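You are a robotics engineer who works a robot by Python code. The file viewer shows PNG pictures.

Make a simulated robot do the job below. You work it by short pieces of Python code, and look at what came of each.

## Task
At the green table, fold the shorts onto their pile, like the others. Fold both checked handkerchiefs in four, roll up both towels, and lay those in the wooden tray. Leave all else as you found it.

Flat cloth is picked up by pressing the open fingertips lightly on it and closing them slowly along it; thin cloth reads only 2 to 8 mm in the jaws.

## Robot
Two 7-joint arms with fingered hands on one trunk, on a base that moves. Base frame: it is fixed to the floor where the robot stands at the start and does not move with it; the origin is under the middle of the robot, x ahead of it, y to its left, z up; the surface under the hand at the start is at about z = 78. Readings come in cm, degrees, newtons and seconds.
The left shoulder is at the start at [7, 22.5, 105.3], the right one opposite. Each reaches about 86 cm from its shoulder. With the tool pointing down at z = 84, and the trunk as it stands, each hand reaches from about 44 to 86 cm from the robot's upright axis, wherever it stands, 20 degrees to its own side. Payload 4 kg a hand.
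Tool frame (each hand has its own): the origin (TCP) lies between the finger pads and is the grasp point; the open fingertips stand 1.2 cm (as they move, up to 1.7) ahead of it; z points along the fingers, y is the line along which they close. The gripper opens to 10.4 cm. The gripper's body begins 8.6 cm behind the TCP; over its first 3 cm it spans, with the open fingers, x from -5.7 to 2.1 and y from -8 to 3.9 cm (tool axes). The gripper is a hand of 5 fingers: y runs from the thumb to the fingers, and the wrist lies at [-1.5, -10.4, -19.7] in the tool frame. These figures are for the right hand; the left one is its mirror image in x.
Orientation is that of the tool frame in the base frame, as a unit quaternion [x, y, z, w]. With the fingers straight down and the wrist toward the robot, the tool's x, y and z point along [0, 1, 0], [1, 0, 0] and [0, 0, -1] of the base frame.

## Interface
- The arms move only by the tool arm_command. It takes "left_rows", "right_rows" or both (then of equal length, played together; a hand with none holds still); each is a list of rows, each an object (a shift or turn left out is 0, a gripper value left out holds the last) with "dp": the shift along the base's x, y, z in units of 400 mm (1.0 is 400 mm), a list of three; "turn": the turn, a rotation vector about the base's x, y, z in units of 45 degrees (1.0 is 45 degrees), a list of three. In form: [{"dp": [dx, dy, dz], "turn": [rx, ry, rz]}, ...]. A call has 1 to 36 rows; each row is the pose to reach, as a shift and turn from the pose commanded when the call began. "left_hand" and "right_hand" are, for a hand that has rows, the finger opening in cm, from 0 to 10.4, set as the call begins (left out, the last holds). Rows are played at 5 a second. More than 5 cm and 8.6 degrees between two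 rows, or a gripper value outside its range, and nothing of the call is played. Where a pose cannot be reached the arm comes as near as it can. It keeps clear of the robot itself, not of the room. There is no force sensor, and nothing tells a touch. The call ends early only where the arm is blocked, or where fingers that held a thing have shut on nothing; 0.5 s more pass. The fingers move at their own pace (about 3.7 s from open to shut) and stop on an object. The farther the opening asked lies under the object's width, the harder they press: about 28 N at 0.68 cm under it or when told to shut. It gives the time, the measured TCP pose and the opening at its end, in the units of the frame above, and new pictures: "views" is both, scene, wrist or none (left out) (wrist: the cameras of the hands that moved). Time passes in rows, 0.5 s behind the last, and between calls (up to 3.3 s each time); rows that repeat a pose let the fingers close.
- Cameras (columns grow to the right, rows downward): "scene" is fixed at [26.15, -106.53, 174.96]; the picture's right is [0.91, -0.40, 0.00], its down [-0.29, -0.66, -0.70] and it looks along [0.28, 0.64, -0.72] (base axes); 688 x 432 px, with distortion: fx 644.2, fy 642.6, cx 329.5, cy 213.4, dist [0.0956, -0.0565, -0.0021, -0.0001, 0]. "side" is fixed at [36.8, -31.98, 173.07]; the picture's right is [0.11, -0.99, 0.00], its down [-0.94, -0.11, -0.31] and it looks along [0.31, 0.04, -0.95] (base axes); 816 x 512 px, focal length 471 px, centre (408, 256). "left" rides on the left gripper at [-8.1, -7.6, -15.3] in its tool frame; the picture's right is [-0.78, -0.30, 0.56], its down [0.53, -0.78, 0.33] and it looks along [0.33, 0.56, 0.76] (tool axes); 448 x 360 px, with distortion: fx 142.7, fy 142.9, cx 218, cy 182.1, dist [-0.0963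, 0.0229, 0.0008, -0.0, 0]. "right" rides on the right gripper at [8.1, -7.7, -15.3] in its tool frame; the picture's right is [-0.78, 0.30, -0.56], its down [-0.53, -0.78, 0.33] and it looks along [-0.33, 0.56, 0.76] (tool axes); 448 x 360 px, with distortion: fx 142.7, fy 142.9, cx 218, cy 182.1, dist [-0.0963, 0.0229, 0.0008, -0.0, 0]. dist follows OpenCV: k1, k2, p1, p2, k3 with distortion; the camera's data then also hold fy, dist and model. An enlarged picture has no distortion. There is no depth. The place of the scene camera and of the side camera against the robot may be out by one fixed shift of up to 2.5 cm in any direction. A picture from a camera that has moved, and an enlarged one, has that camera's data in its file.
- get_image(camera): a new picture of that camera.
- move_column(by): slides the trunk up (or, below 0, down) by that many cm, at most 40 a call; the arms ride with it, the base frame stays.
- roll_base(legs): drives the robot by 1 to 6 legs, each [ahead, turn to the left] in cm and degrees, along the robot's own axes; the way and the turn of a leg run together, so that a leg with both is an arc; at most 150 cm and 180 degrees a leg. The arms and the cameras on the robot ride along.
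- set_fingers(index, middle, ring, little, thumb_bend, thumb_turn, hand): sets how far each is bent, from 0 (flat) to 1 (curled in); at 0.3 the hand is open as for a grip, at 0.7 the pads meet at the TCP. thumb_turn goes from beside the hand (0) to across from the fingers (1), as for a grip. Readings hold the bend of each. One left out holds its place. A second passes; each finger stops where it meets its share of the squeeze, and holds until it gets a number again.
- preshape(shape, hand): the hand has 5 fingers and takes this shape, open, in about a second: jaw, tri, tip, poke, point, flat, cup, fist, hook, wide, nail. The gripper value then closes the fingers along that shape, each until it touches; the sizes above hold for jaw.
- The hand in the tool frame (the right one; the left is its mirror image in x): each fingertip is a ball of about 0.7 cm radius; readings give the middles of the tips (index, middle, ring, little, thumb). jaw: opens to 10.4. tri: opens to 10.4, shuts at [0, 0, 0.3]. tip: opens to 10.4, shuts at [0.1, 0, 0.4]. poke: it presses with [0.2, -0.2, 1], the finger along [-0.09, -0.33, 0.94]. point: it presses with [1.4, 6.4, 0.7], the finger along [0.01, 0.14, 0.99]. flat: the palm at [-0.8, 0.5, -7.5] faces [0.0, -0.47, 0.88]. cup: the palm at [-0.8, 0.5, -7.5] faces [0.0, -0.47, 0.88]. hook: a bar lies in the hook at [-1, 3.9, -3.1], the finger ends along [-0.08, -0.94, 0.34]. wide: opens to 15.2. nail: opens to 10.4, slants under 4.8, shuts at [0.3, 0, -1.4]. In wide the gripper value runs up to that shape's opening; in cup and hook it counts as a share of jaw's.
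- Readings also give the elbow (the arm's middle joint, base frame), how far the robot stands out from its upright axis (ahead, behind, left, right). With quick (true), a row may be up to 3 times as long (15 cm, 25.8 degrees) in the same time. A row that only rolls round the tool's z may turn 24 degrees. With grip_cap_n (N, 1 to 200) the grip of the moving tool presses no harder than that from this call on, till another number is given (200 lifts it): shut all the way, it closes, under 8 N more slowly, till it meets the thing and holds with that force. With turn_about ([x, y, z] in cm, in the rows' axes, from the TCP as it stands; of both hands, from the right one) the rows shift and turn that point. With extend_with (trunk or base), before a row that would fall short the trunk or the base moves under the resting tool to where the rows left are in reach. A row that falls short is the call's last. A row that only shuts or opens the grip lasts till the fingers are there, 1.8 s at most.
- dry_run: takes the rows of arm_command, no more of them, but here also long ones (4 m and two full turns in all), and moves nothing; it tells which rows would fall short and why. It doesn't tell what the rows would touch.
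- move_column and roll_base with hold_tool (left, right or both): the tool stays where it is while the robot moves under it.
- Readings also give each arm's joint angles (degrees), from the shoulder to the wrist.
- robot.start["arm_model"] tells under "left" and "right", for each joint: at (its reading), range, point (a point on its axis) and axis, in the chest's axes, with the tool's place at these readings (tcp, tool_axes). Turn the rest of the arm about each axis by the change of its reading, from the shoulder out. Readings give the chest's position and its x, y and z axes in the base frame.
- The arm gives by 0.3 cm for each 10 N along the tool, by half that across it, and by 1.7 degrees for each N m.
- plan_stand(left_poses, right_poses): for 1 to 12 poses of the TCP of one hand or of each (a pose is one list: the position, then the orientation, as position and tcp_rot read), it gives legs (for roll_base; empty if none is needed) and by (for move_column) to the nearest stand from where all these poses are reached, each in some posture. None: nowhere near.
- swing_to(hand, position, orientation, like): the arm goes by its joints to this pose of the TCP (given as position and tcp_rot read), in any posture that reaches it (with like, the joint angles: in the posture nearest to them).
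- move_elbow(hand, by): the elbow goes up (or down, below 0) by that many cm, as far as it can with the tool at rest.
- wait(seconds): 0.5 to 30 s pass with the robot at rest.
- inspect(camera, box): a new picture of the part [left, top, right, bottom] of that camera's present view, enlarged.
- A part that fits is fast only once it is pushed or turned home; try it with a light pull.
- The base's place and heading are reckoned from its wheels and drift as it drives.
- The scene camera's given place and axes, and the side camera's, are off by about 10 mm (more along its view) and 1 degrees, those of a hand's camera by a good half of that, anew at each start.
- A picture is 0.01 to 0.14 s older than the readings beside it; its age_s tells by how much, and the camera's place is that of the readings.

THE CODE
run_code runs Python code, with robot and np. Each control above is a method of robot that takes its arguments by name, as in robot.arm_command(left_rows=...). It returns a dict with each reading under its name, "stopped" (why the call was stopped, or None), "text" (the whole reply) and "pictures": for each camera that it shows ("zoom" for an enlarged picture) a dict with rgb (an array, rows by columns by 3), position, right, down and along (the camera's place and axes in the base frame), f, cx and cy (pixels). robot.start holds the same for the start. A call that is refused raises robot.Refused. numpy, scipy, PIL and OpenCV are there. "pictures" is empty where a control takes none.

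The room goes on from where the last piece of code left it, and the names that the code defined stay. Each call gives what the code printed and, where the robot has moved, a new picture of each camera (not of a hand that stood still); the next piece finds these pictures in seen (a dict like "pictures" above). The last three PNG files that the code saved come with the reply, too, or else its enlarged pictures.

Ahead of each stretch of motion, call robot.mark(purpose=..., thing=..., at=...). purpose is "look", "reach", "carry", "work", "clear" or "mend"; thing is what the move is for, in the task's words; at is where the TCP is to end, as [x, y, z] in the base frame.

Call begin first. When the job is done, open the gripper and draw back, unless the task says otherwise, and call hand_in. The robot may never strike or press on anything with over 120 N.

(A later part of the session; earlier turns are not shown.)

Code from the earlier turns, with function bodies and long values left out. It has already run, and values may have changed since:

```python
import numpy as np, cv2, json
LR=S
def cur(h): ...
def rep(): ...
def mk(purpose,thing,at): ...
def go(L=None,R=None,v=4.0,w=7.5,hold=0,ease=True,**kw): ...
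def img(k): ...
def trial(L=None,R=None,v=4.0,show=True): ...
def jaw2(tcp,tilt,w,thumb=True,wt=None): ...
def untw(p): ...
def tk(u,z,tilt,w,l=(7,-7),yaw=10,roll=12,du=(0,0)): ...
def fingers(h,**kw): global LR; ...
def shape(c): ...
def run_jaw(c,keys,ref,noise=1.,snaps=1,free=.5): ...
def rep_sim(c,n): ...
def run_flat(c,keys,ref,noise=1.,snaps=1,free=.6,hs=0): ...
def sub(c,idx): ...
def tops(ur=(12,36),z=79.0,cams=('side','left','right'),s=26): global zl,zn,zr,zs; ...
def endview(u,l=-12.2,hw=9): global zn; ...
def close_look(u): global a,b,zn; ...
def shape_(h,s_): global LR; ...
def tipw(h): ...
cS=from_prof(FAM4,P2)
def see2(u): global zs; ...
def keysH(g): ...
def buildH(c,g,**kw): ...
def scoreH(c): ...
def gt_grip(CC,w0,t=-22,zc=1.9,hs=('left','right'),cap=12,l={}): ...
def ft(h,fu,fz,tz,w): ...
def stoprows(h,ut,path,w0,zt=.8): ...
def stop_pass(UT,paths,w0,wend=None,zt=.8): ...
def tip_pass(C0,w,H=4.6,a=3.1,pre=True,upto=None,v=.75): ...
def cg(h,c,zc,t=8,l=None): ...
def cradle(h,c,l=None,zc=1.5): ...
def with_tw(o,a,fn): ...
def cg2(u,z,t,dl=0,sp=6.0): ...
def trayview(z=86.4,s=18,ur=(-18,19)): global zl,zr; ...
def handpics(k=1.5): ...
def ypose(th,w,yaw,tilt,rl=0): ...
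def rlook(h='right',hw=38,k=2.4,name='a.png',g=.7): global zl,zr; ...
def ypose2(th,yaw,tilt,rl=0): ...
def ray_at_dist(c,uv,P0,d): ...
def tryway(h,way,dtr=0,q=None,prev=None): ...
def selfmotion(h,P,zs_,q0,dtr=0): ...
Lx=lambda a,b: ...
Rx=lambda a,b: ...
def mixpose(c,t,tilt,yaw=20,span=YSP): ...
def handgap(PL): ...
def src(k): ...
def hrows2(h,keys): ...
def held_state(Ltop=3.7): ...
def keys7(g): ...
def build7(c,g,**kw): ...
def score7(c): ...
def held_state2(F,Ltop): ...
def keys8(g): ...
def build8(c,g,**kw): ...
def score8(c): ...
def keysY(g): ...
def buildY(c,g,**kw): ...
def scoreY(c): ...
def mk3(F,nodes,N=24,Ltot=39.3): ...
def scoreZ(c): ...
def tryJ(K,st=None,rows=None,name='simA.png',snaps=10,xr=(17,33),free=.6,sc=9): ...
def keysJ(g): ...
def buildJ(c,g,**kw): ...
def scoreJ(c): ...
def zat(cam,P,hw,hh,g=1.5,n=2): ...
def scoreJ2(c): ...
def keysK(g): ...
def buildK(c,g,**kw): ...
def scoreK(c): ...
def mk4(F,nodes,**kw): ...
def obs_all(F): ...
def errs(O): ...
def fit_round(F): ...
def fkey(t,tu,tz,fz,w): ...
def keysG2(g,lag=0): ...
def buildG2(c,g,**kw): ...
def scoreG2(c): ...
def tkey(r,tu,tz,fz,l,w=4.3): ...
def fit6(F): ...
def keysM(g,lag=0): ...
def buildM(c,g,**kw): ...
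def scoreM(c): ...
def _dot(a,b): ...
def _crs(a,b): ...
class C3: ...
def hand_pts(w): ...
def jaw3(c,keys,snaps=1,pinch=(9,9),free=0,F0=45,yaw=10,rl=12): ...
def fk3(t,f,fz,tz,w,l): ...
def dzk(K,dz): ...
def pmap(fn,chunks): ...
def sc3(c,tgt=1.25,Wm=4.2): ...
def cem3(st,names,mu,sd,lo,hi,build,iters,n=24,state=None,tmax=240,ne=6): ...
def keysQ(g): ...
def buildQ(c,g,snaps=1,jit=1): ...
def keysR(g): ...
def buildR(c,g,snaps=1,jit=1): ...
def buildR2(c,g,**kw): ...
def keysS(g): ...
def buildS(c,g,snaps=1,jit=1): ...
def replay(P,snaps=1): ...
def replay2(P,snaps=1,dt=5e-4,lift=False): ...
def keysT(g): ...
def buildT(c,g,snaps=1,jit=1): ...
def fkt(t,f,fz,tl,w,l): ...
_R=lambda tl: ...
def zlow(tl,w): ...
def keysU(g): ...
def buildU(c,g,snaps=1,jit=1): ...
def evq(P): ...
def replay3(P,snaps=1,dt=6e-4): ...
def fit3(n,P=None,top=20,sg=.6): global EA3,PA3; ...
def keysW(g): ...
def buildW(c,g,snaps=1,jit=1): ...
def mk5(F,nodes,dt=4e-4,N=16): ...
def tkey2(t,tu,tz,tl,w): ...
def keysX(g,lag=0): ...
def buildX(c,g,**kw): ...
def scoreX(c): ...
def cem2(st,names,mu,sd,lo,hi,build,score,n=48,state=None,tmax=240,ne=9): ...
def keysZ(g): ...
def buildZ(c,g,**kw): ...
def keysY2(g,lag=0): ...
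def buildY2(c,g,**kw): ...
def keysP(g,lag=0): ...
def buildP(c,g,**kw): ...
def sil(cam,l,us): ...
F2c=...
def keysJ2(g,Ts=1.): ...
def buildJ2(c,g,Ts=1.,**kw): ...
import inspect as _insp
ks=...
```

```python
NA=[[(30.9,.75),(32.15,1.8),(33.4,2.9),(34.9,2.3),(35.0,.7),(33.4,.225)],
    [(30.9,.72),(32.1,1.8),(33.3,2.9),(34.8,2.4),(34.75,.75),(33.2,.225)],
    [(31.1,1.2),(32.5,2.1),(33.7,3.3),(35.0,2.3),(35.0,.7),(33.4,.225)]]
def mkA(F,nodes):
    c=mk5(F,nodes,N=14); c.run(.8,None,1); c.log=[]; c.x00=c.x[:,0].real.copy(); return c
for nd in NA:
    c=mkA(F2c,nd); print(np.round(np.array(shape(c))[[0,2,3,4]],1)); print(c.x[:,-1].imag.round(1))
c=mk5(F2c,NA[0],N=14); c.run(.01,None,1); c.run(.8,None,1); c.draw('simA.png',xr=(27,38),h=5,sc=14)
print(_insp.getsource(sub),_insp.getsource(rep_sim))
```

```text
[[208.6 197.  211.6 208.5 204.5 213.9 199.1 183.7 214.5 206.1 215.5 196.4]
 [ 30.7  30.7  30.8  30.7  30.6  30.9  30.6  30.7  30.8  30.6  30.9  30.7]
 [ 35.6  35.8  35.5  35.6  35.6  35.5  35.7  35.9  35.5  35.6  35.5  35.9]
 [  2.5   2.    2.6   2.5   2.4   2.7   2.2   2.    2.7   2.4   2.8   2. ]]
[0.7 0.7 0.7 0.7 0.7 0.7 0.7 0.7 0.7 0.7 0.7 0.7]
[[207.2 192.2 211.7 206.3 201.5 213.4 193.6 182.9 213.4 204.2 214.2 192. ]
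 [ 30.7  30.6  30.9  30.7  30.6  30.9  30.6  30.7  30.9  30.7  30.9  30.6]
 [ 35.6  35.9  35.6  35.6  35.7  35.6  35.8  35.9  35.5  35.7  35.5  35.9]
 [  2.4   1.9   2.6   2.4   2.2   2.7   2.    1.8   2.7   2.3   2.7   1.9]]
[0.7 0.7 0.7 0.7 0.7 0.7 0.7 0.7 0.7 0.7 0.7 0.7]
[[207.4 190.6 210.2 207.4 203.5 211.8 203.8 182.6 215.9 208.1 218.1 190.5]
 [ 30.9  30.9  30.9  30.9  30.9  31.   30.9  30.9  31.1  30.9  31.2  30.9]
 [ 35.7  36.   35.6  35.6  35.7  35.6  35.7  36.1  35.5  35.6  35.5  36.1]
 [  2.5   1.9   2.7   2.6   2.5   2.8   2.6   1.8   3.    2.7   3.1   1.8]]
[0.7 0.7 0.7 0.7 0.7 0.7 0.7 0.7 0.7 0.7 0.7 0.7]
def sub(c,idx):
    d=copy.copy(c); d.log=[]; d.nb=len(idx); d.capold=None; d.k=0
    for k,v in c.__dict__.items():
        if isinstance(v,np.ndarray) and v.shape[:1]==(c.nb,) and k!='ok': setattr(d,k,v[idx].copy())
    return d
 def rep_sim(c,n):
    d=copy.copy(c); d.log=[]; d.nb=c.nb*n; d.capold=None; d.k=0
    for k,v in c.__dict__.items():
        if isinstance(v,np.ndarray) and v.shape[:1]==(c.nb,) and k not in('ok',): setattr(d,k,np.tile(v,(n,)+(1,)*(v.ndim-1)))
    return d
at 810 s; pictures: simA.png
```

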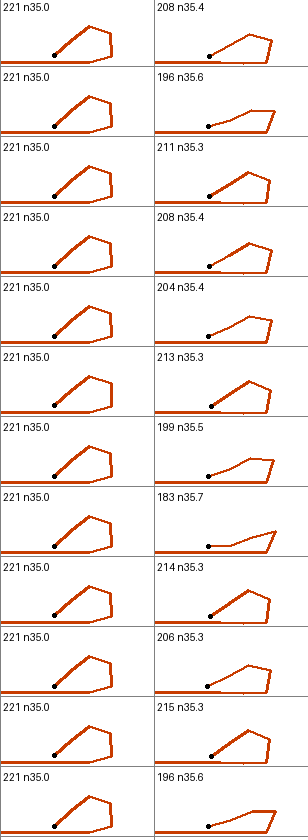

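```python
FQ=np.array([[2.2,.8,.9,.34,.4,1,9],[2.15,.7,1.1,.5,.35,1,9],[2.05,.95,1.2,.46,.45,1,9],[2.3,1.,.8,.45,.4,1,9],[2.2,.75,1.3,.2,.45,.5,9],[2.3,.6,1.1,.25,.45,0,1.2]])
stQ=mk5(FQ,NA[0],N=15); stQ.tf=stQ.tf*1.0+stQ.kf*np.sign(stQ.tf)*.7*(np.abs(stQ.tf)>.3); stQ.run(.8,None,1); stQ.log=[]; stQ.x00=stQ.x[:,0].real.copy()
print(np.round(np.array(shape(stQ))[[0,2,3,4]],1))
def hinge(c):
    e=np.diff(c.x,axis=1); return np.degrees(np.angle(e[:,1:]/e[:,:-1]))
def keysQ(g):
    o=np.ones_like(np.atleast_1d(g['tz'])*1.)
    return [(0,36.5*o,g['fz']+2,g['tz']+2,5.3*o),(.25,36.5*o,g['fz'],g['tz'],5.3*o),(1.0,g['f1'],g['fz'],g['tz'],g['w1']),(1.15,g['f1'],g['fz'],g['tz'],g['w1']),(1.6,g['f1']+1.2,g['fz']+.3,g['tz']+.3,g['w1']+2.4)]
def buildQ(c,g,**kw):
    n=kw.pop('noise',1.); c.capold=None; run_jaw(c,keysQ(g),0,noise=n*.7,free=.3,**kw); f1=c.fmax.copy(); c.mid=np.array(shape(c)); c.capold=None
    run_flat(c,keysZ(g),c.mid[3],noise=n,free=0,**kw); c.fmax=np.maximum(c.fmax,f1)
def scoreQ(c): return scoreX(c)-.01*np.maximum(0,hinge(c).max(1)-135)
NQ=['tz','fz','f1','w1','u0','z0','s0','d1','z1','s1','d2','z2','s2','d3','z3','s3','d4','z4','s4']
muQ=[1.25,1.3,34.6,2.6, 1.6,1.9,33, 2,2.0,40, 2.3,2.4,45, 3,3.2,47, 3.2,3.3,44]
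sdQ=[.1,.3,.5,.4, .6,.6,5, .5,.5,5, .5,.5,5, .5,.4,4, .5,.3,4]
loQ=[1.2,.95,33,1.4, -2,.85,20, .5,.85,20, .5,.85,20, 1,1.5,22, 1,2,22]
hiQ=[1.6,3.2,36,4, 4,4.6,50, 4,4.5,52, 4,4.5,52, 4,4.5,52, 4,4.2,52]
SQ=cem2(stQ,NQ,muQ,sdQ,loQ,hiQ,buildQ,scoreQ,n=40,tmax=150,ne=8)
c=rep_sim(stQ,2); buildQ(c,dict(zip(NQ,SQ['mu'])),snaps=6); print(scoreQ(c).round(2),c.mid[[0,2,3,4]].round(1)); c.draw('simA.png',xr=(22,38),h=6,sc=8)
```

```text
[[208.6 210.3 208.5 212.5 207.9 210.1]
 [ 30.7  30.7  30.7  30.8  30.6  30.5]
 [ 35.5  35.5  35.6  35.5  35.6  35.4]
 [  2.5   2.6   2.5   2.7   2.4   2.5]]
-0.57/-0.36/-1.10 -0.42/-0.29/-0.86 -0.40/-0.33/-0.83 -0.43/-0.28/-0.72 -0.35/-0.24/-0.64 -0.31/-0.28/-0.53 -0.32/-0.24/-0.54 -0.33/-0.25/-0.51 -0.35/-0.24/-0.49 -0.35/-0.26/-0.52 -0.35/-0.24/-0.46 -0.26/-0.13/-0.41 -0.32/-0.21/-0.44 -0.24/-0.08/-0.42 -0.24/-0.21/-0.43 -0.23/-0.22/-0.40 -0.22/-0.22/-0.38 -0.22/-0.22/-0.37 -0.25/-0.22/-0.31 -0.26/-0.23/-0.37 -0.23/-0.23/-0.36 -0.24/-0.22/-0.31 -0.22/-0.22/-0.34 -0.22/-0.22/-0.33 -0.21/-0.21/-0.32 -0.21/-0.20/-0.29 -0.21/-0.20/-0.34 -0.21/-0.21/-0.30 -0.22/-0.20/-0.29 -0.21/-0.21/-0.36 -0.39/-0.21/-0.30 -0.21/-0.21/-0.33 -0.22/-0.21/-0.30 -0.39/-0.20/-0.32 
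{'tz': 1.27, 'fz': 1.57, 'f1': 35.31, 'w1': 2.27, 'u0': 2.8, 'z0': 1.68, 's0': 37.78, 'd1': 2.29, 'z1': 2.85, 's1': 40.34, 'd2': 2.44, 'z2': 3.75, 's2': 41.32, 'd3': 3.41, 'z3': 3.02, 's3': 47.32, 'd4': 3.44, 'z4': 3.44, 's4': 40.75}
[-0.08 -0.1  -0.12 -0.1  -0.84 -0.89 -0.08 -0.11 -0.12 -0.12 -0.9  -0.04] [[231.  240.9 234.5 233.6 223.4 236.3 239.4 234.6 237.3 234.4 223.2 238.9]
 [ 31.5  31.7  32.   32.   30.9  31.8  32.2  31.8  31.8  31.7  30.9  31.3]
 [ 35.1  34.9  35.3  35.3  35.5  35.5  35.6  35.1  35.1  35.1  35.5  34.9]
 [  3.4   3.5   3.5   3.5   2.7   3.3   3.4   3.5   3.5   3.5   2.7   3.3]]
at 810 s; pictures: simA.png
```

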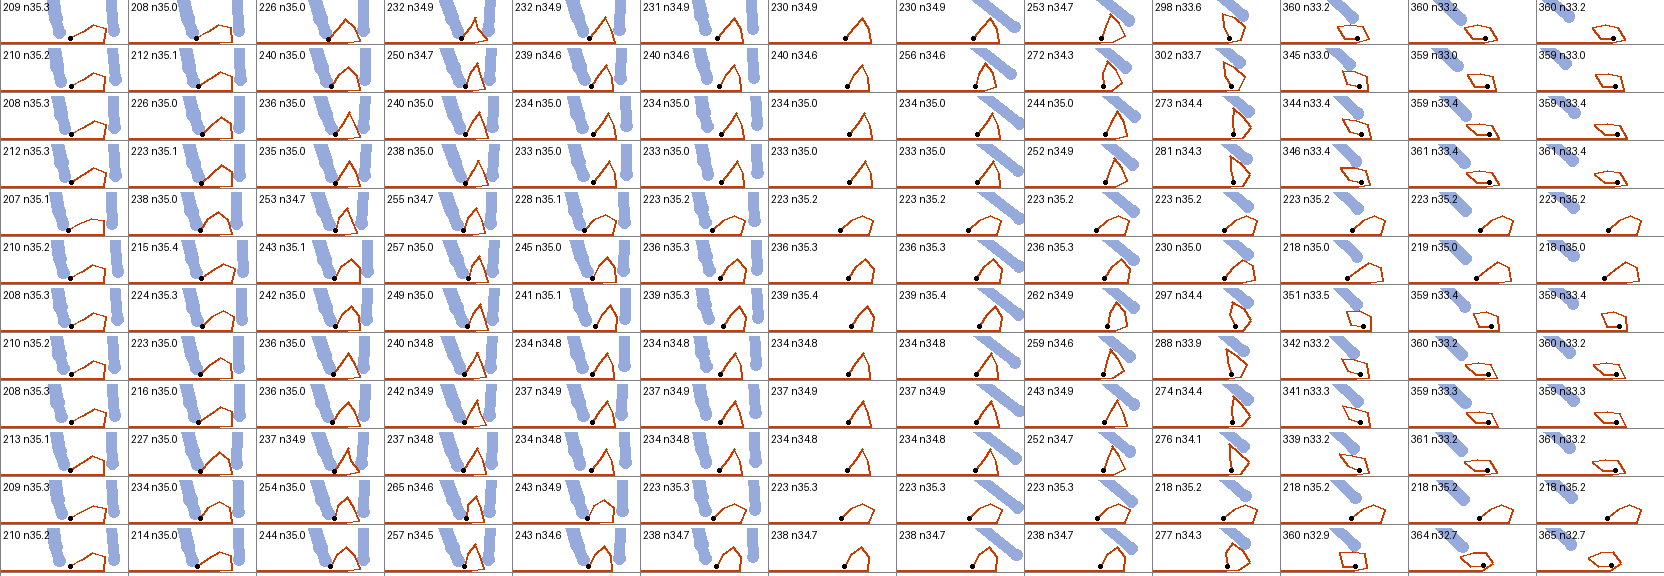

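```python
def keysQ(g):
    o=np.ones_like(np.atleast_1d(g['tz'])*1.)
    return [(0,36.5*o,g['fz']+2,g['tz']+2,5.3*o),(.2,36.5*o,g['fz'],g['tz'],5.3*o),(.8,g['f1'],g['fz'],g['tz'],g['w1']),(1.25,g['f2'],g['fz2'],g['tz2'],g['w1']),(1.6,g['f2']+g['df3'],g['fz2']+.8,g['tz2']+.8,g['w1']+2.0)]
def keysC(g): return [(0,g['a0']+.5,g['b0']+.5,g['c0']),(.12,g['a0'],g['b0'],g['c0']),(.5,g['a0']-g['a1'],g['b1'],g['c1']),(.9,g['a0']-g['a1']-g['a2'],g['b2'],g['c1']),(1.1,g['a0']-g['a1']-g['a2'],g['b2']+1.5,g['c1'])]
def buildQ(c,g,**kw):
    n=kw.pop('noise',1.); c.capold=None; run_jaw(c,keysQ(g),0,noise=n*.7,free=.2,**kw); f1=c.fmax.copy(); c.mid=np.array(shape(c)); c.capold=None
    run_flat(c,keysC(g),c.mid[3],noise=n*.7,free=.2,**kw); f1=np.maximum(f1,c.fmax); c.mid2=np.array(shape(c)); c.hm=hinge(c).max(1); c.capold=None
    run_flat(c,keysZ(g),c.mid2[3],noise=n*.7,free=0,**kw); c.fmax=np.maximum(c.fmax,f1)
def scoreQ(c): return scoreX(c)-.01*np.maximum(0,c.hm-130)
NQ=['tz','fz','f1','w1','f2','fz2','tz2','df3','a0','b0','c0','a1','b1','c1','a2','b2','u0','z0','s0','d1','z1','s1','d2','z2','s2','d3','z3','s3','d4','z4','s4']
muQ=[1.27,1.5,35.0,2.4, 34.6,2.0,1.4,.8,  1.8,2.3,35,2.5,3.4,38,2.5,3.4,  1.6,1.1,32, 1.8,1.2,45, 2.0,2.3,48, 3,3.3,48, 3.2,3.2,45]
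sdQ=[.05,.3,.5,.3, .5,.5,.2,.3,  .5,.4,4,.4,.3,4,.6,.3,  .4,.3,4, .4,.4,4, .4,.4,4, .5,.3,3, .5,.3,3]
loQ=[1.2,.95,33,1.6, 31,1,1.2,-1,  -2,.85,20,.5,1.5,20,.5,2.4,  -2,.85,20, .5,.85,20, .5,.85,20, 1,1.5,22, 1,2,22]
hiQ=[1.6,3.0,36,4, 36,4.4,3,2,  4,4.6,50,4,4.6,50,5,4.6,  4,4.6,50, 4,4.5,52, 4,4.5,52, 4,4.5,52, 4,4.2,52]
SQ=cem2(stQ,NQ,muQ,sdQ,loQ,hiQ,buildQ,scoreQ,n=44,tmax=200,ne=8)
c=rep_sim(stQ,2); buildQ(c,dict(zip(NQ,SQ['mu'])),snaps=4); print(scoreQ(c).round(2),c.mid[[0,2,3,4]].round(1),c.mid2[[0,2,3,4]].round(1)); c.draw('simA.png',xr=(22,38),h=6,sc=8)
```

```text
-0.99/-0.45/-1.06 -0.25/0.10/-0.90 -0.07/-0.07/-0.70 -0.39/0.10/-0.60 -0.14/0.16/-0.60 0.17/0.17/-0.54 0.09/0.38/-0.49 0.09/0.14/-0.54 0.06/0.10/-0.47 -0.00/0.23/-0.30 -0.13/0.16/-0.32 0.22/0.22/-0.26 0.19/0.24/-0.22 0.14/0.24/-0.18 0.09/0.27/-0.18 -0.03/0.26/-0.14 -0.07/0.23/-0.17 -0.01/0.24/-0.13 0.06/0.27/-0.11 0.11/0.22/-0.16 -0.02/0.38/-0.14 -0.03/0.28/-0.09 0.13/0.25/-0.09 0.13/0.27/-0.11 0.29/0.29/-0.05 0.10/0.20/-0.04 -0.37/0.13/-0.11 0.18/0.31/-0.05 0.08/0.47/-0.06 0.17/0.36/0.03 
{'tz': 1.29, 'fz': 1.94, 'f1': 35.53, 'w1': 2.27, 'f2': 34.7, 'fz2': 2.21, 'tz2': 1.28, 'df3': 0.97, 'a0': 1.63, 'b0': 2.8, 'c0': 34.17, 'a1': 3.21, 'b1': 3.34, 'c1': 30.78, 'a2': 2.7, 'b2': 3.19, 'u0': 2.74, 'z0': 1.06, 's0': 32.11, 'd1': 1.82, 'z1': 1.11, 's1': 48.06, 'd2': 1.49, 'z2': 1.88, 's2': 51.12, 'd3': 3.14, 'z3': 3.62, 's3': 48.15, 'd4': 3.31, 'z4': 3.87, 's4': 46.26}
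[-0.15  0.52  0.96  0.15 -0.2  -0.46 -0.11  0.31  1.01 -0.2  -0.23  1.02] [[237.3 231.9 237.2 234.7 216.6 239.7 238.7 231.5 242.9 238.1 218.5 235.8]
 [ 32.2  31.5  31.7  31.4  31.1  32.   31.6  31.4  32.1  31.3  31.3  32. ]
 [ 35.5  34.9  34.9  34.6  35.9  35.5  35.   34.8  35.2  34.5  36.   35.6]
 [  3.4   3.5   3.5   3.5   2.4   3.3   3.4   3.5   3.5   3.5   2.6   3.3]] [[359.7 362.2 359.6 301.7 216.5 207.2 359.7 362.7 359.4 358.1 218.5 360.2]
 [ 29.6  28.9  29.4  30.5  31.1  28.7  29.   28.6  30.   28.9  31.3  29.4]
 [ 33.5  33.2  33.2  34.   35.9  34.8  33.1  33.   33.7  32.9  36.   33.5]
 [  2.6   2.7   2.5   3.8   2.4   2.5   2.5   2.7   2.5   2.6   2.6   2.7]]
at 810 s; pictures: simA.png
```

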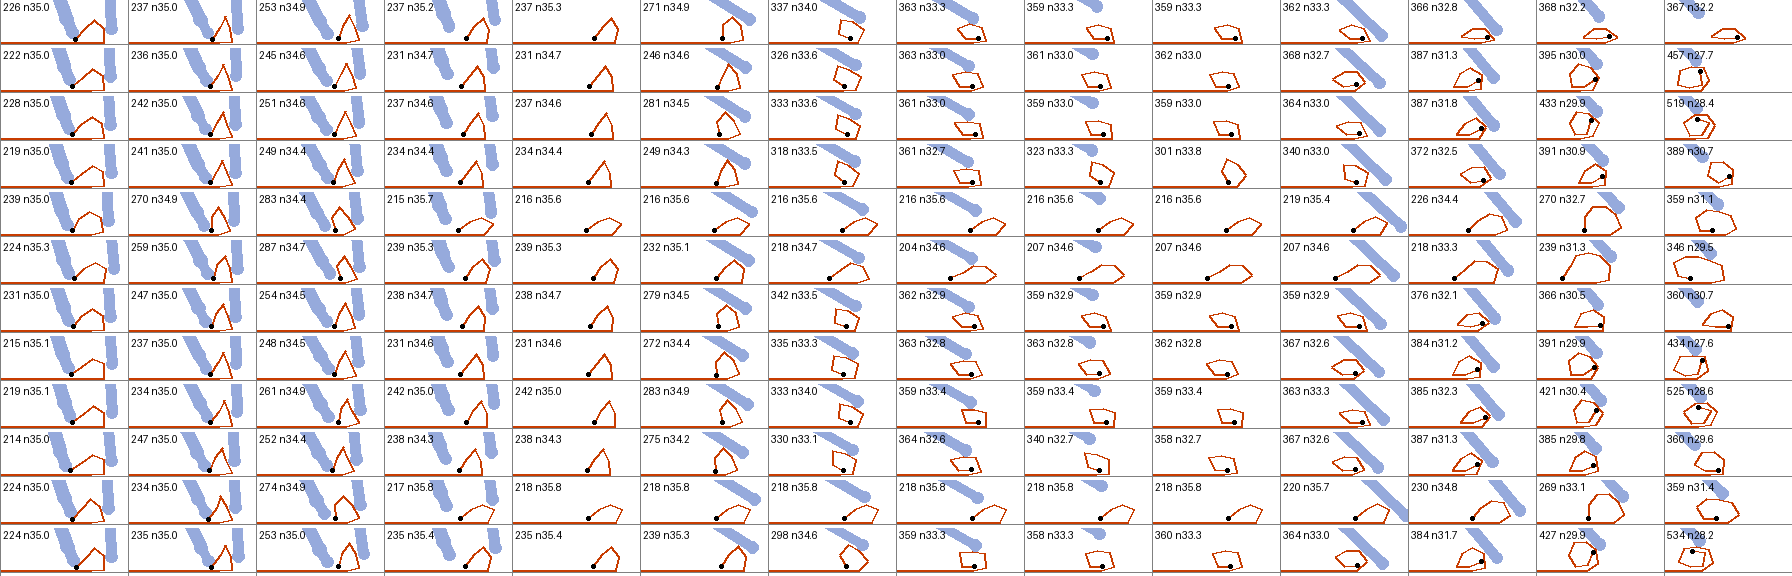

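```python
import itertools
G=np.array(list(itertools.product([30.2,30.8,31.4],[2.0,2.5,3.0],[1.0,1.8,2.6])))
def evG(P):
    c=rep_sim(stQ,len(P)); tu,w,fz=[np.repeat(P[:,i],stQ.nb) for i in range(3)]; o=np.ones(c.nb); tz=1.35*o
    f1=tu+np.sqrt((w+1.5)**2-(fz-tz)**2)
    run_jaw(c,[(0,36.5*o,fz+2,tz+2,5.3*o),(.2,36.5*o,fz,tz,5.3*o),(1.0,f1,fz,tz,w),(1.2,f1,fz,tz,w)],0,noise=0,free=0); hm=hinge(c).max(1); t1=shape(c)[0]
    run_jaw(c,[(0,f1,fz,tz,w),(.6,f1+1.2,fz+.3,tz+.3,w+2.4)],0,noise=0,free=.5); s=shape(c)
    return np.stack([t1,hm,s[0],s[4]],1).reshape(len(P),stQ.nb,4)
Rz=np.concatenate(pmap(evG,[G[:14],G[14:]]))
for g,r in zip(G,Rz): print(g,'held',r[:,0].round().astype(int),'hinge',r[:,1].round().astype(int),'free',r[:,2].round().astype(int),r[:,3].mean().round(1))
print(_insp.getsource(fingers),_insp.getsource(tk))
```

```text
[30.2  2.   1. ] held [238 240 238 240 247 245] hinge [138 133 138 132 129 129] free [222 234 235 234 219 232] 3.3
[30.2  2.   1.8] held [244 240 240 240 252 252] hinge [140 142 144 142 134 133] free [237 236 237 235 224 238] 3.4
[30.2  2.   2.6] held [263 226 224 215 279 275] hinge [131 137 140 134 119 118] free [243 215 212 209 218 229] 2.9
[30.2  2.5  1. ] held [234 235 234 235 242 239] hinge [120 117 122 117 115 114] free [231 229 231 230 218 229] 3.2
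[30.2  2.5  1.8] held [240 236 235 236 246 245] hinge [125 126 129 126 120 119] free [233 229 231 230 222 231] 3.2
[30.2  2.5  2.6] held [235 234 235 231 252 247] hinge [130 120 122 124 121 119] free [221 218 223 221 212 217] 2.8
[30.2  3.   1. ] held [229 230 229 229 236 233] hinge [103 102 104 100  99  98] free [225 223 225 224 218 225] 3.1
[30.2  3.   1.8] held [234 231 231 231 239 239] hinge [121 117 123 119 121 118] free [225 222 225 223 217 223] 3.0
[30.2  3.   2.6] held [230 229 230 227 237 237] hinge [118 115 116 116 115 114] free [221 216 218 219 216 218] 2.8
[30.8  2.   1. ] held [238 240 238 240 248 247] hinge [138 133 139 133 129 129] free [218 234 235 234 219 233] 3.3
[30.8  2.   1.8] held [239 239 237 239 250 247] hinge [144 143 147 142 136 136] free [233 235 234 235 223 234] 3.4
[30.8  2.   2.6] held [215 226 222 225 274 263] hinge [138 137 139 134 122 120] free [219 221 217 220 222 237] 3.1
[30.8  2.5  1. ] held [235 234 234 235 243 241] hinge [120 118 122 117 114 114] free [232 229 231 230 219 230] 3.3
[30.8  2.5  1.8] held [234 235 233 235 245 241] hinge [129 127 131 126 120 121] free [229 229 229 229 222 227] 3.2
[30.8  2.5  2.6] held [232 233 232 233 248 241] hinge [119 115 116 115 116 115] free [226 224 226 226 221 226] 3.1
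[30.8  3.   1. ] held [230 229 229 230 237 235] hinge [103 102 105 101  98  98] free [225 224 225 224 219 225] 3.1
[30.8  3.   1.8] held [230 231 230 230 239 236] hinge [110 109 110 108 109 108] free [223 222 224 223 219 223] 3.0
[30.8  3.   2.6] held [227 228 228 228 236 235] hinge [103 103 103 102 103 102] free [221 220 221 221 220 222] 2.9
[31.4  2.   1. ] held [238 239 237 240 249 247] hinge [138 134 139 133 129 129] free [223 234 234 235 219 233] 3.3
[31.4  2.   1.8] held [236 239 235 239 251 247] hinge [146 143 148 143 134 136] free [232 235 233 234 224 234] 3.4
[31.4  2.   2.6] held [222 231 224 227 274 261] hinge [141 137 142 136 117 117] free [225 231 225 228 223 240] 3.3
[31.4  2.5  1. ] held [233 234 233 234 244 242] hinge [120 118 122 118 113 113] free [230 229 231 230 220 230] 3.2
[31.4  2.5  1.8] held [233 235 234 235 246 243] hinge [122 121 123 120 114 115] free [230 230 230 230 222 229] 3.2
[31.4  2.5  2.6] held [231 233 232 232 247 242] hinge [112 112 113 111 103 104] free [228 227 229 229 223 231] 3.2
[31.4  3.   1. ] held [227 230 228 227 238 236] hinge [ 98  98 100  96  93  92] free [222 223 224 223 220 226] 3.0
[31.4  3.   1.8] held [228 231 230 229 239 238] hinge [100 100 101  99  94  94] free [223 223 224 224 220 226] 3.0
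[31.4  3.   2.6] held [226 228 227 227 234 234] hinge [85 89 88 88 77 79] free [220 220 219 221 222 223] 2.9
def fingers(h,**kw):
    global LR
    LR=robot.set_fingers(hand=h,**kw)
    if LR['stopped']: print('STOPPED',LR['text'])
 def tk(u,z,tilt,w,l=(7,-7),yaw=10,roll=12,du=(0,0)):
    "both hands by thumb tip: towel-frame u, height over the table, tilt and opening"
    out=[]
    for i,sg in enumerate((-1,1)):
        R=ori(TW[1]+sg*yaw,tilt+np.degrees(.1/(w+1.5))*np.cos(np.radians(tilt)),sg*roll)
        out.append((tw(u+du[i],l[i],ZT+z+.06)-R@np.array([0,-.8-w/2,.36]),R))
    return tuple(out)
at 810 s; pictures: none, as the robot has not moved
```

```python
def keysB(g):
    o=np.ones_like(np.atleast_1d(g['w1'])*1.); w=g['w1']
    return [tkey2(0,29.7*o,3.3*o,g['T0'],5.3*o),tkey2(.2,29.7*o,1.35*o,g['T0'],5.3*o),tkey2(.8,g['tu1'],1.35*o,g['T0'],w),tkey2(1.25,g['tu2'],g['tz2'],g['T2'],w),
            tkey2(1.7,g['tu3'],g['tz3'],g['T3'],w),tkey2(2.15,g['tu4'],g['tz4'],g['T4'],w+g['dw']),tkey2(2.4,g['tu4']-.3,g['tz4']+2,g['T4'],w+g['dw'])]
def buildB(c,g,**kw):
    n=kw.pop('noise',1.); c.capold=None; K=keysB(g); run_jaw(c,K,0,noise=n*.8,free=.3,**kw); f1=c.fmax.copy(); c.mid2=np.array(shape(c)); c.hm=hinge(c).max(1); c.capold=None
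    run_flat(c,keysZ(g),c.mid2[3],noise=n*.7,free=0,**kw); c.fmax=np.maximum(c.fmax,f1)
def scoreB(c): return scoreX(c)-.01*np.maximum(0,c.hm-130)+.6*np.clip((c.mid2[0]-360)/120,-1,0)
NB=['w1','T0','tu1','tu2','tz2','T2','tu3','tz3','T3','tu4','tz4','T4','dw','u0','z0','s0','d1','z1','s1','d2','z2','s2','d3','z3','s3','d4','z4','s4']
muB=[2.5,8,31.2, 30.8,1.4,35, 29.3,1.5,38, 27.3,1.6,25,.5,  2.2,1.0,32, 1.9,1.1,46, 1.7,2.0,50, 3,3.4,48, 3.2,3.5,46]
sdB=[.3,5,.4, .4,.15,6, .5,.25,6, .7,.3,6,.4,  .4,.2,3, .3,.3,3, .3,.3,3, .4,.3,3, .4,.3,3]
loB=[1.9,-3,30, 28,1.25,0, 26,1.25,0, 24,1.25,0,0,  -2,.85,20, .5,.85,20, .5,.85,20, 1,1.5,22, 1,2,22]
hiB=[4,25,32.5, 33,3,46, 33,3.5,46, 32,4,46,2,  4,4.6,50, 4,4.5,52, 4,4.5,52, 4,4.5,52, 4,4.2,52]
SB=cem2(stQ,NB,muB,sdB,loB,hiB,buildB,scoreB,n=44,tmax=170,ne=8)
c=rep_sim(stQ,2); buildB(c,dict(zip(NB,SB['mu'])),snaps=6); print(scoreB(c).round(2),c.mid2[[0,2,3,4]].round(1)); c.draw('simA.png',xr=(22,38),h=6,sc=8)
```

```text
-0.84/-0.17/-1.21 -0.75/0.21/-1.06 -0.36/0.18/-0.86 0.22/0.46/-0.73 0.07/0.46/-0.48 0.20/0.34/-0.44 0.00/0.15/-0.70 -0.13/0.24/-0.39 -0.13/0.39/-0.44 0.42/0.42/-0.43 0.43/0.43/-0.24 0.43/0.43/-0.33 0.41/0.45/-0.09 0.43/0.49/-0.06 0.38/0.39/-0.02 0.37/0.48/-0.12 0.42/0.46/-0.01 0.47/0.47/-0.05 0.53/0.60/0.19 0.46/0.59/0.13 0.54/0.56/0.20 0.68/0.68/0.11 0.51/0.58/0.10 0.57/0.60/0.14 
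{'w1': 2.38, 'T0': 9.09, 'tu1': 31.13, 'tu2': 31.12, 'tz2': 1.29, 'T2': 37.6, 'tu3': 29.16, 'tz3': 1.39, 'T3': 28.18, 'tu4': 27.23, 'tz4': 1.49, 'T4': 19.11, 'dw': 0.28, 'u0': 2.42, 'z0': 1.11, 's0': 30.84, 'd1': 1.89, 'z1': 0.91, 's1': 48.41, 'd2': 1.93, 'z2': 2.19, 's2': 50.68, 'd3': 3.42, 'z3': 3.73, 's3': 48.51, 'd4': 3.23, 'z4': 3.81, 's4': 38.39}
[ 0.1   0.39  0.85 -0.02  0.87  1.08  0.06  0.36  0.85  0.05  0.89  1.09] [[359.4 359.6 359.3 359.5 361.9 360.  359.3 359.1 359.6 351.6 362.  359.8]
 [ 29.8  29.4  29.5  29.5  29.3  29.6  29.1  29.5  29.4  29.8  29.2  28.8]
 [ 33.6  33.6  33.6  33.6  33.6  33.6  33.6  33.6  33.6  33.6  33.6  33.4]
 [  2.5   2.4   2.5   2.4   2.6   2.5   2.4   2.5   2.5   2.7   2.6   2.6]]
at 810 s; pictures: simA.png
```

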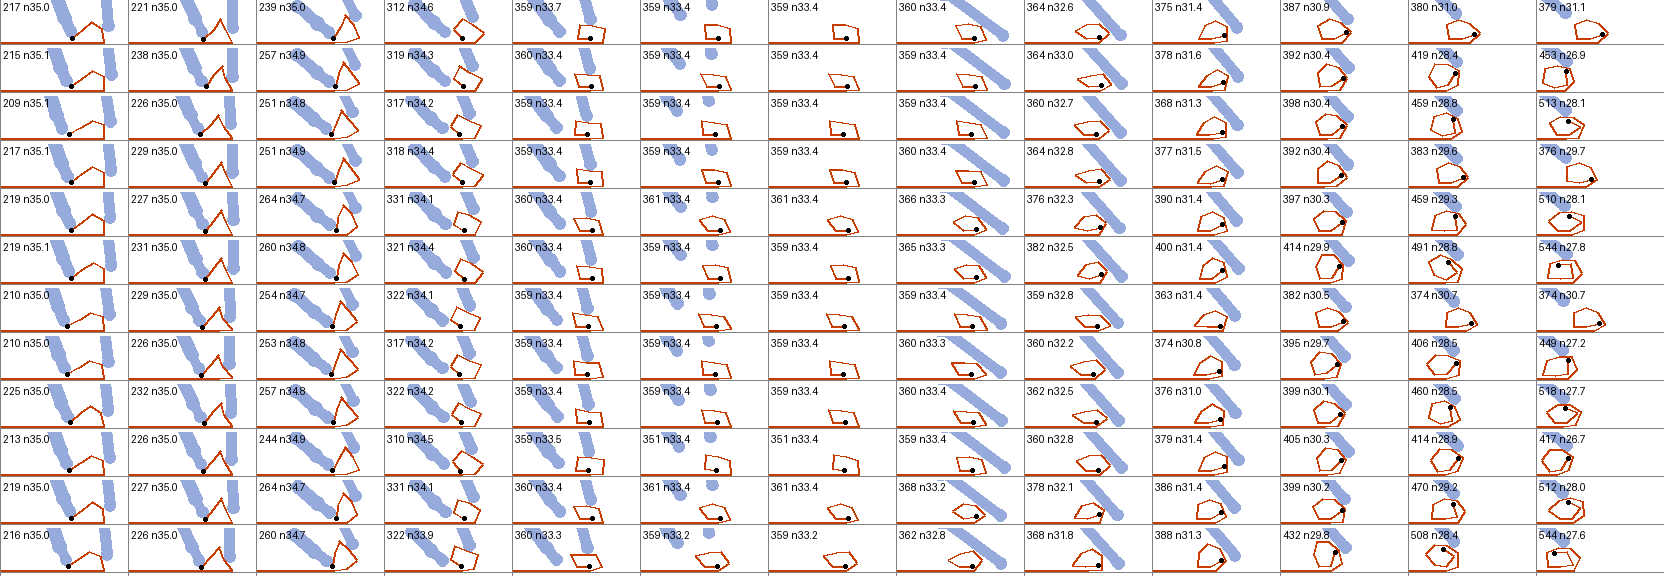

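```python
LQ=(6.6,-6.6); DU=(.25,0)
W0=[tk(29.4,4.3,8,5.6,l=LQ,du=DU),tk(29.55,2.6,9,5.6,l=LQ,du=DU),tk(29.55,1.4,9,5.6,l=LQ,du=DU)]
Wn=[tk(31.15,1.35,37.6,2.4,l=LQ,du=DU),tk(29.2,1.4,28,2.4,l=LQ,du=DU),tk(27.2,1.5,19,2.4,l=LQ,du=DU)]
trial([w[0] for w in W0+Wn],[w[1] for w in W0+Wn],v=1.2)
print(untw(cur('left')[0]),untw(cur('right')[0]),untw(W0[0][0][0]),untw(W0[0][1][0]))
```

```text
17 rows: every row is in reach
    left [  87.   19. -116.   67.   29.  -24.   97.] [ 46.  42. 108.] (np.float64(7.0), 'wrist/green', 12)
    right [  87.   25. -115.   74.   24.  -30.  101.] [ 76. -18. 108.] (np.float64(7.0), 'wrist/green', 12)
[26.23  6.53 84.26] [26.23 -6.53 84.26] [33.13  6.18 83.45] [32.88 -6.18 83.45]
at 810 s; pictures: scene, side
```

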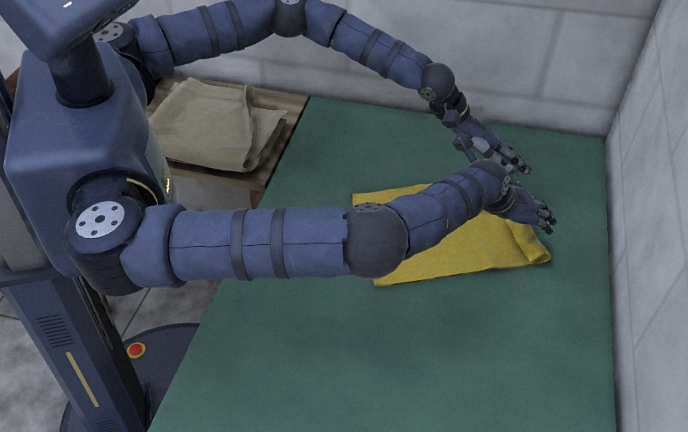

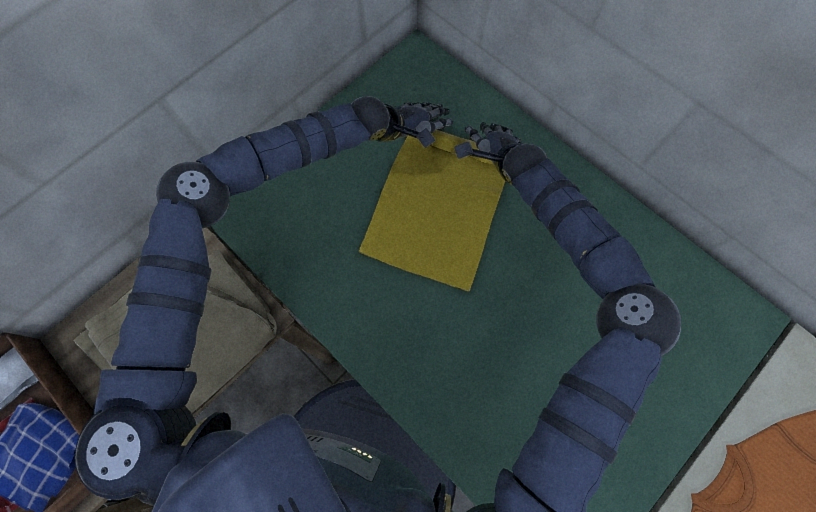

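```python
mk('reach','yellow towel',W0[-1][1][0])
shape_('left','jaw'); shape_('right','jaw')
W0=[tk(28.9,4.9,7,5.6,l=LQ,du=DU),tk(29.55,3.2,9,5.6,l=LQ,du=DU),tk(29.55,1.42,9,5.6,l=LQ,du=DU)]
go([w[0] for w in W0],[w[1] for w in W0],v=[1.0,.8,.6],lh=5.6,rh=5.6,margin=2)
rep(); print(tipw('left'),tipw('right'),LR['left_bend'],LR['right_bend']); close_look(32); endview(32,l=-12.2)
```

```text
left [94.44 35.91 80.54] ytr [ 15.    9.7 -12.1] err [ 0.08  0.1  -0.09] w 5.54 q [  84.    7. -112.   38.   95.  -24.   28.] elb [ 50.  36. 107.]
right [99.53 24.44 80.48] ytr [35.3  9.7 12.2] err [ 0.1  -0.07 -0.15] w 5.54 q [  89.   14. -120.   50.   84.  -21.   50.] elb [ 75. -11. 109.]
stand [ 26.85  -4.35  28.03 110.83] t 815.0 stopped: None
[[36.73  5.05  2.62]
 [37.03  6.73  2.35]
 [37.38  8.37  2.36]
 [37.52 10.08  3.25]
 [30.05  6.7   1.42]] [[ 36.45  -5.21   2.52]
 [ 36.78  -6.79   2.21]
 [ 37.04  -8.43   2.32]
 [ 36.95 -10.07   2.95]
 [ 29.63  -6.76   1.25]] [0.49, 0.48, 0.48, 0.49, 0.49, 1.0] [0.49, 0.48, 0.49, 0.49, 0.5, 1.0]
at 815 s; pictures: scene, right, left, side, a.png, pr.png
```

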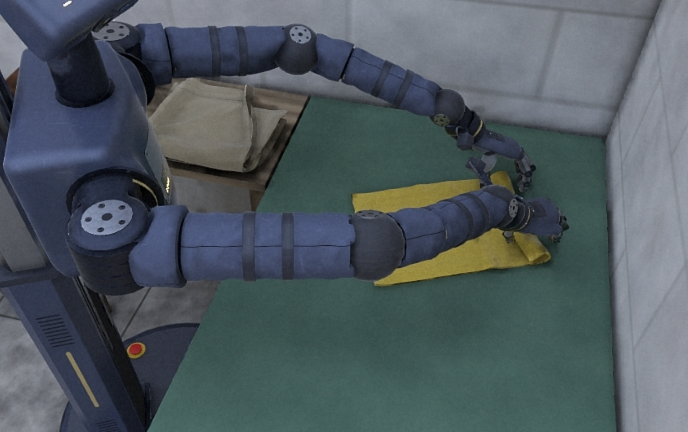

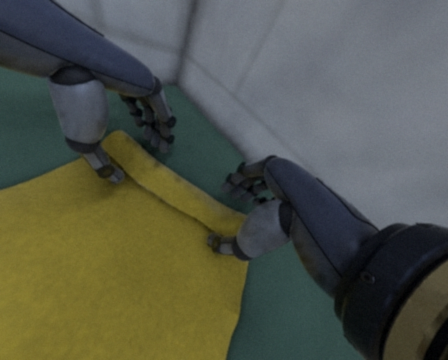

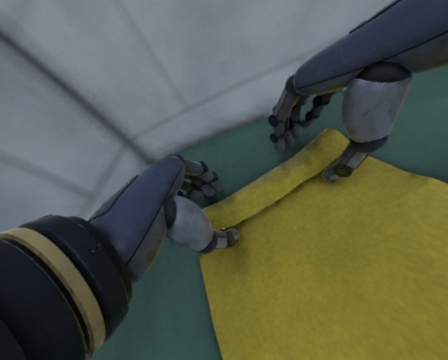

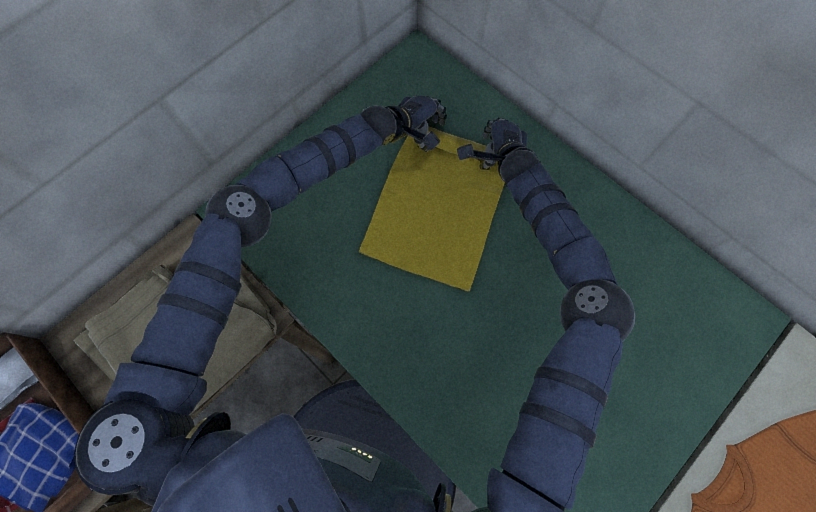

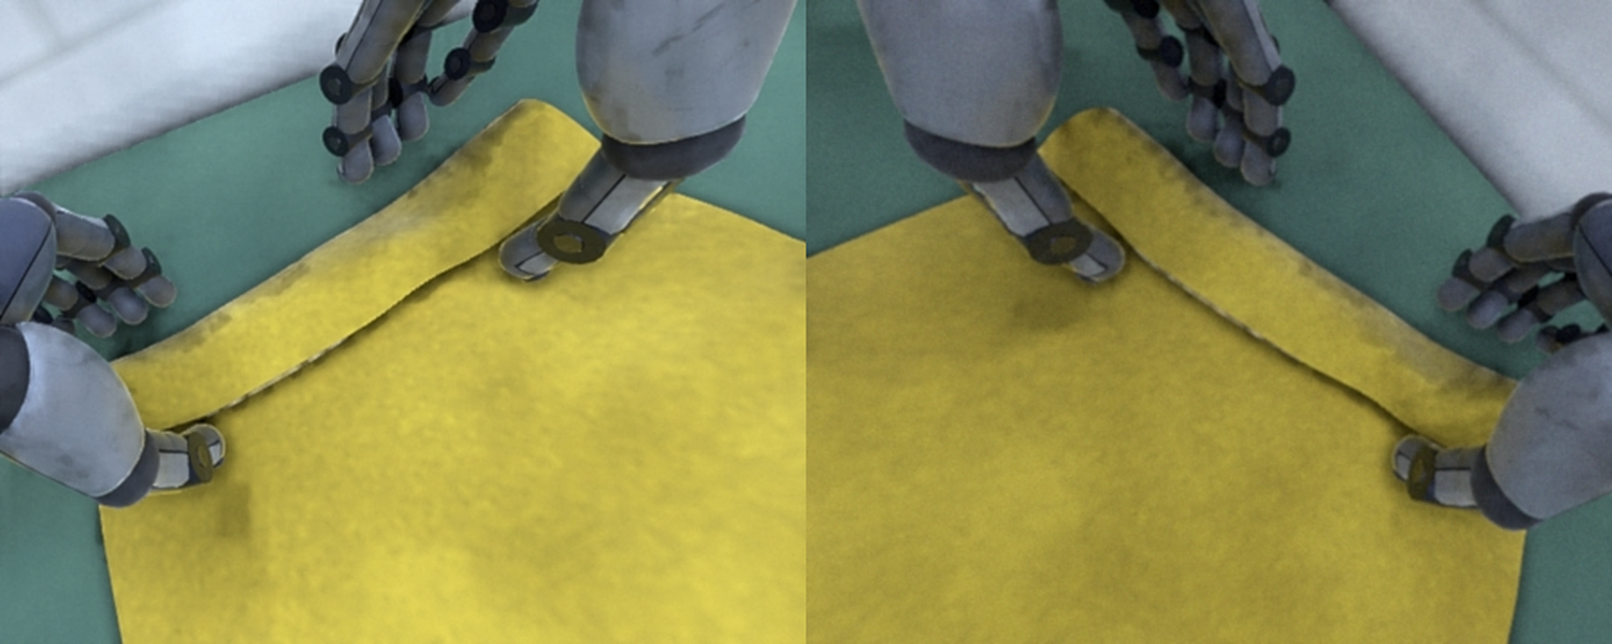

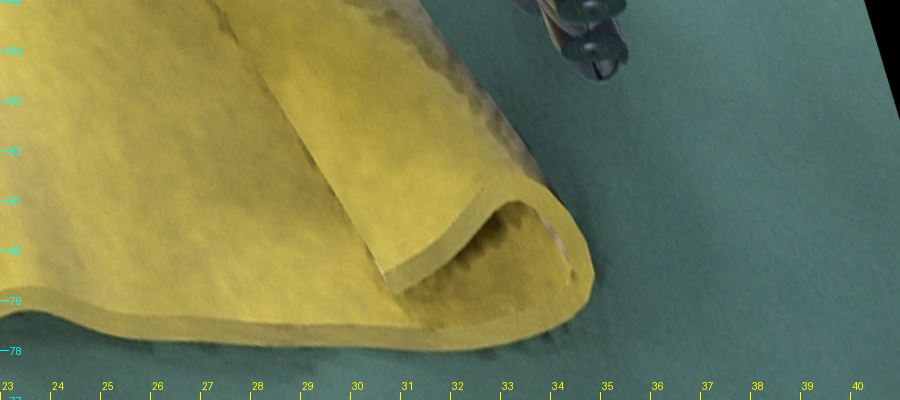

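```python
mk('work','roll up the yellow towel',tk(31.15,1.4,9,2.4,l=LQ)[1][0])
p,R=cur('right'); go(R=[(p+[0,0,.3],R)],v=.6,margin=2)
fingers('right',index=.60,middle=.61,ring=.625,little=.635,thumb_bend=.605)
fingers('left',index=.60,middle=.61,ring=.63,little=.645,thumb_bend=.60)
print(tipw('left'),tipw('right'),LR['left_bend'],LR['right_bend']); close_look(32); endview(32,l=-12.2); tops(ur=(26,39),z=79.0,cams=('side','left','right'),s=24)
```

```text
[[35.3   5.28  2.37]
 [35.56  6.95  2.04]
 [35.53  8.64  2.02]
 [35.8  10.41  2.88]
 [31.27  6.24  1.69]] [[ 35.12  -5.34   2.64]
 [ 35.23  -6.99   2.28]
 [ 35.25  -8.61   2.23]
 [ 35.37 -10.44   3.11]
 [ 31.06  -6.3    1.9 ]] [0.6, 0.61, 0.63, 0.64, 0.6, 1.0] [0.6, 0.61, 0.62, 0.63, 0.6, 1.0]
at 818 s; pictures: scene, right, left, side, a.png, pr.png, top.png
```

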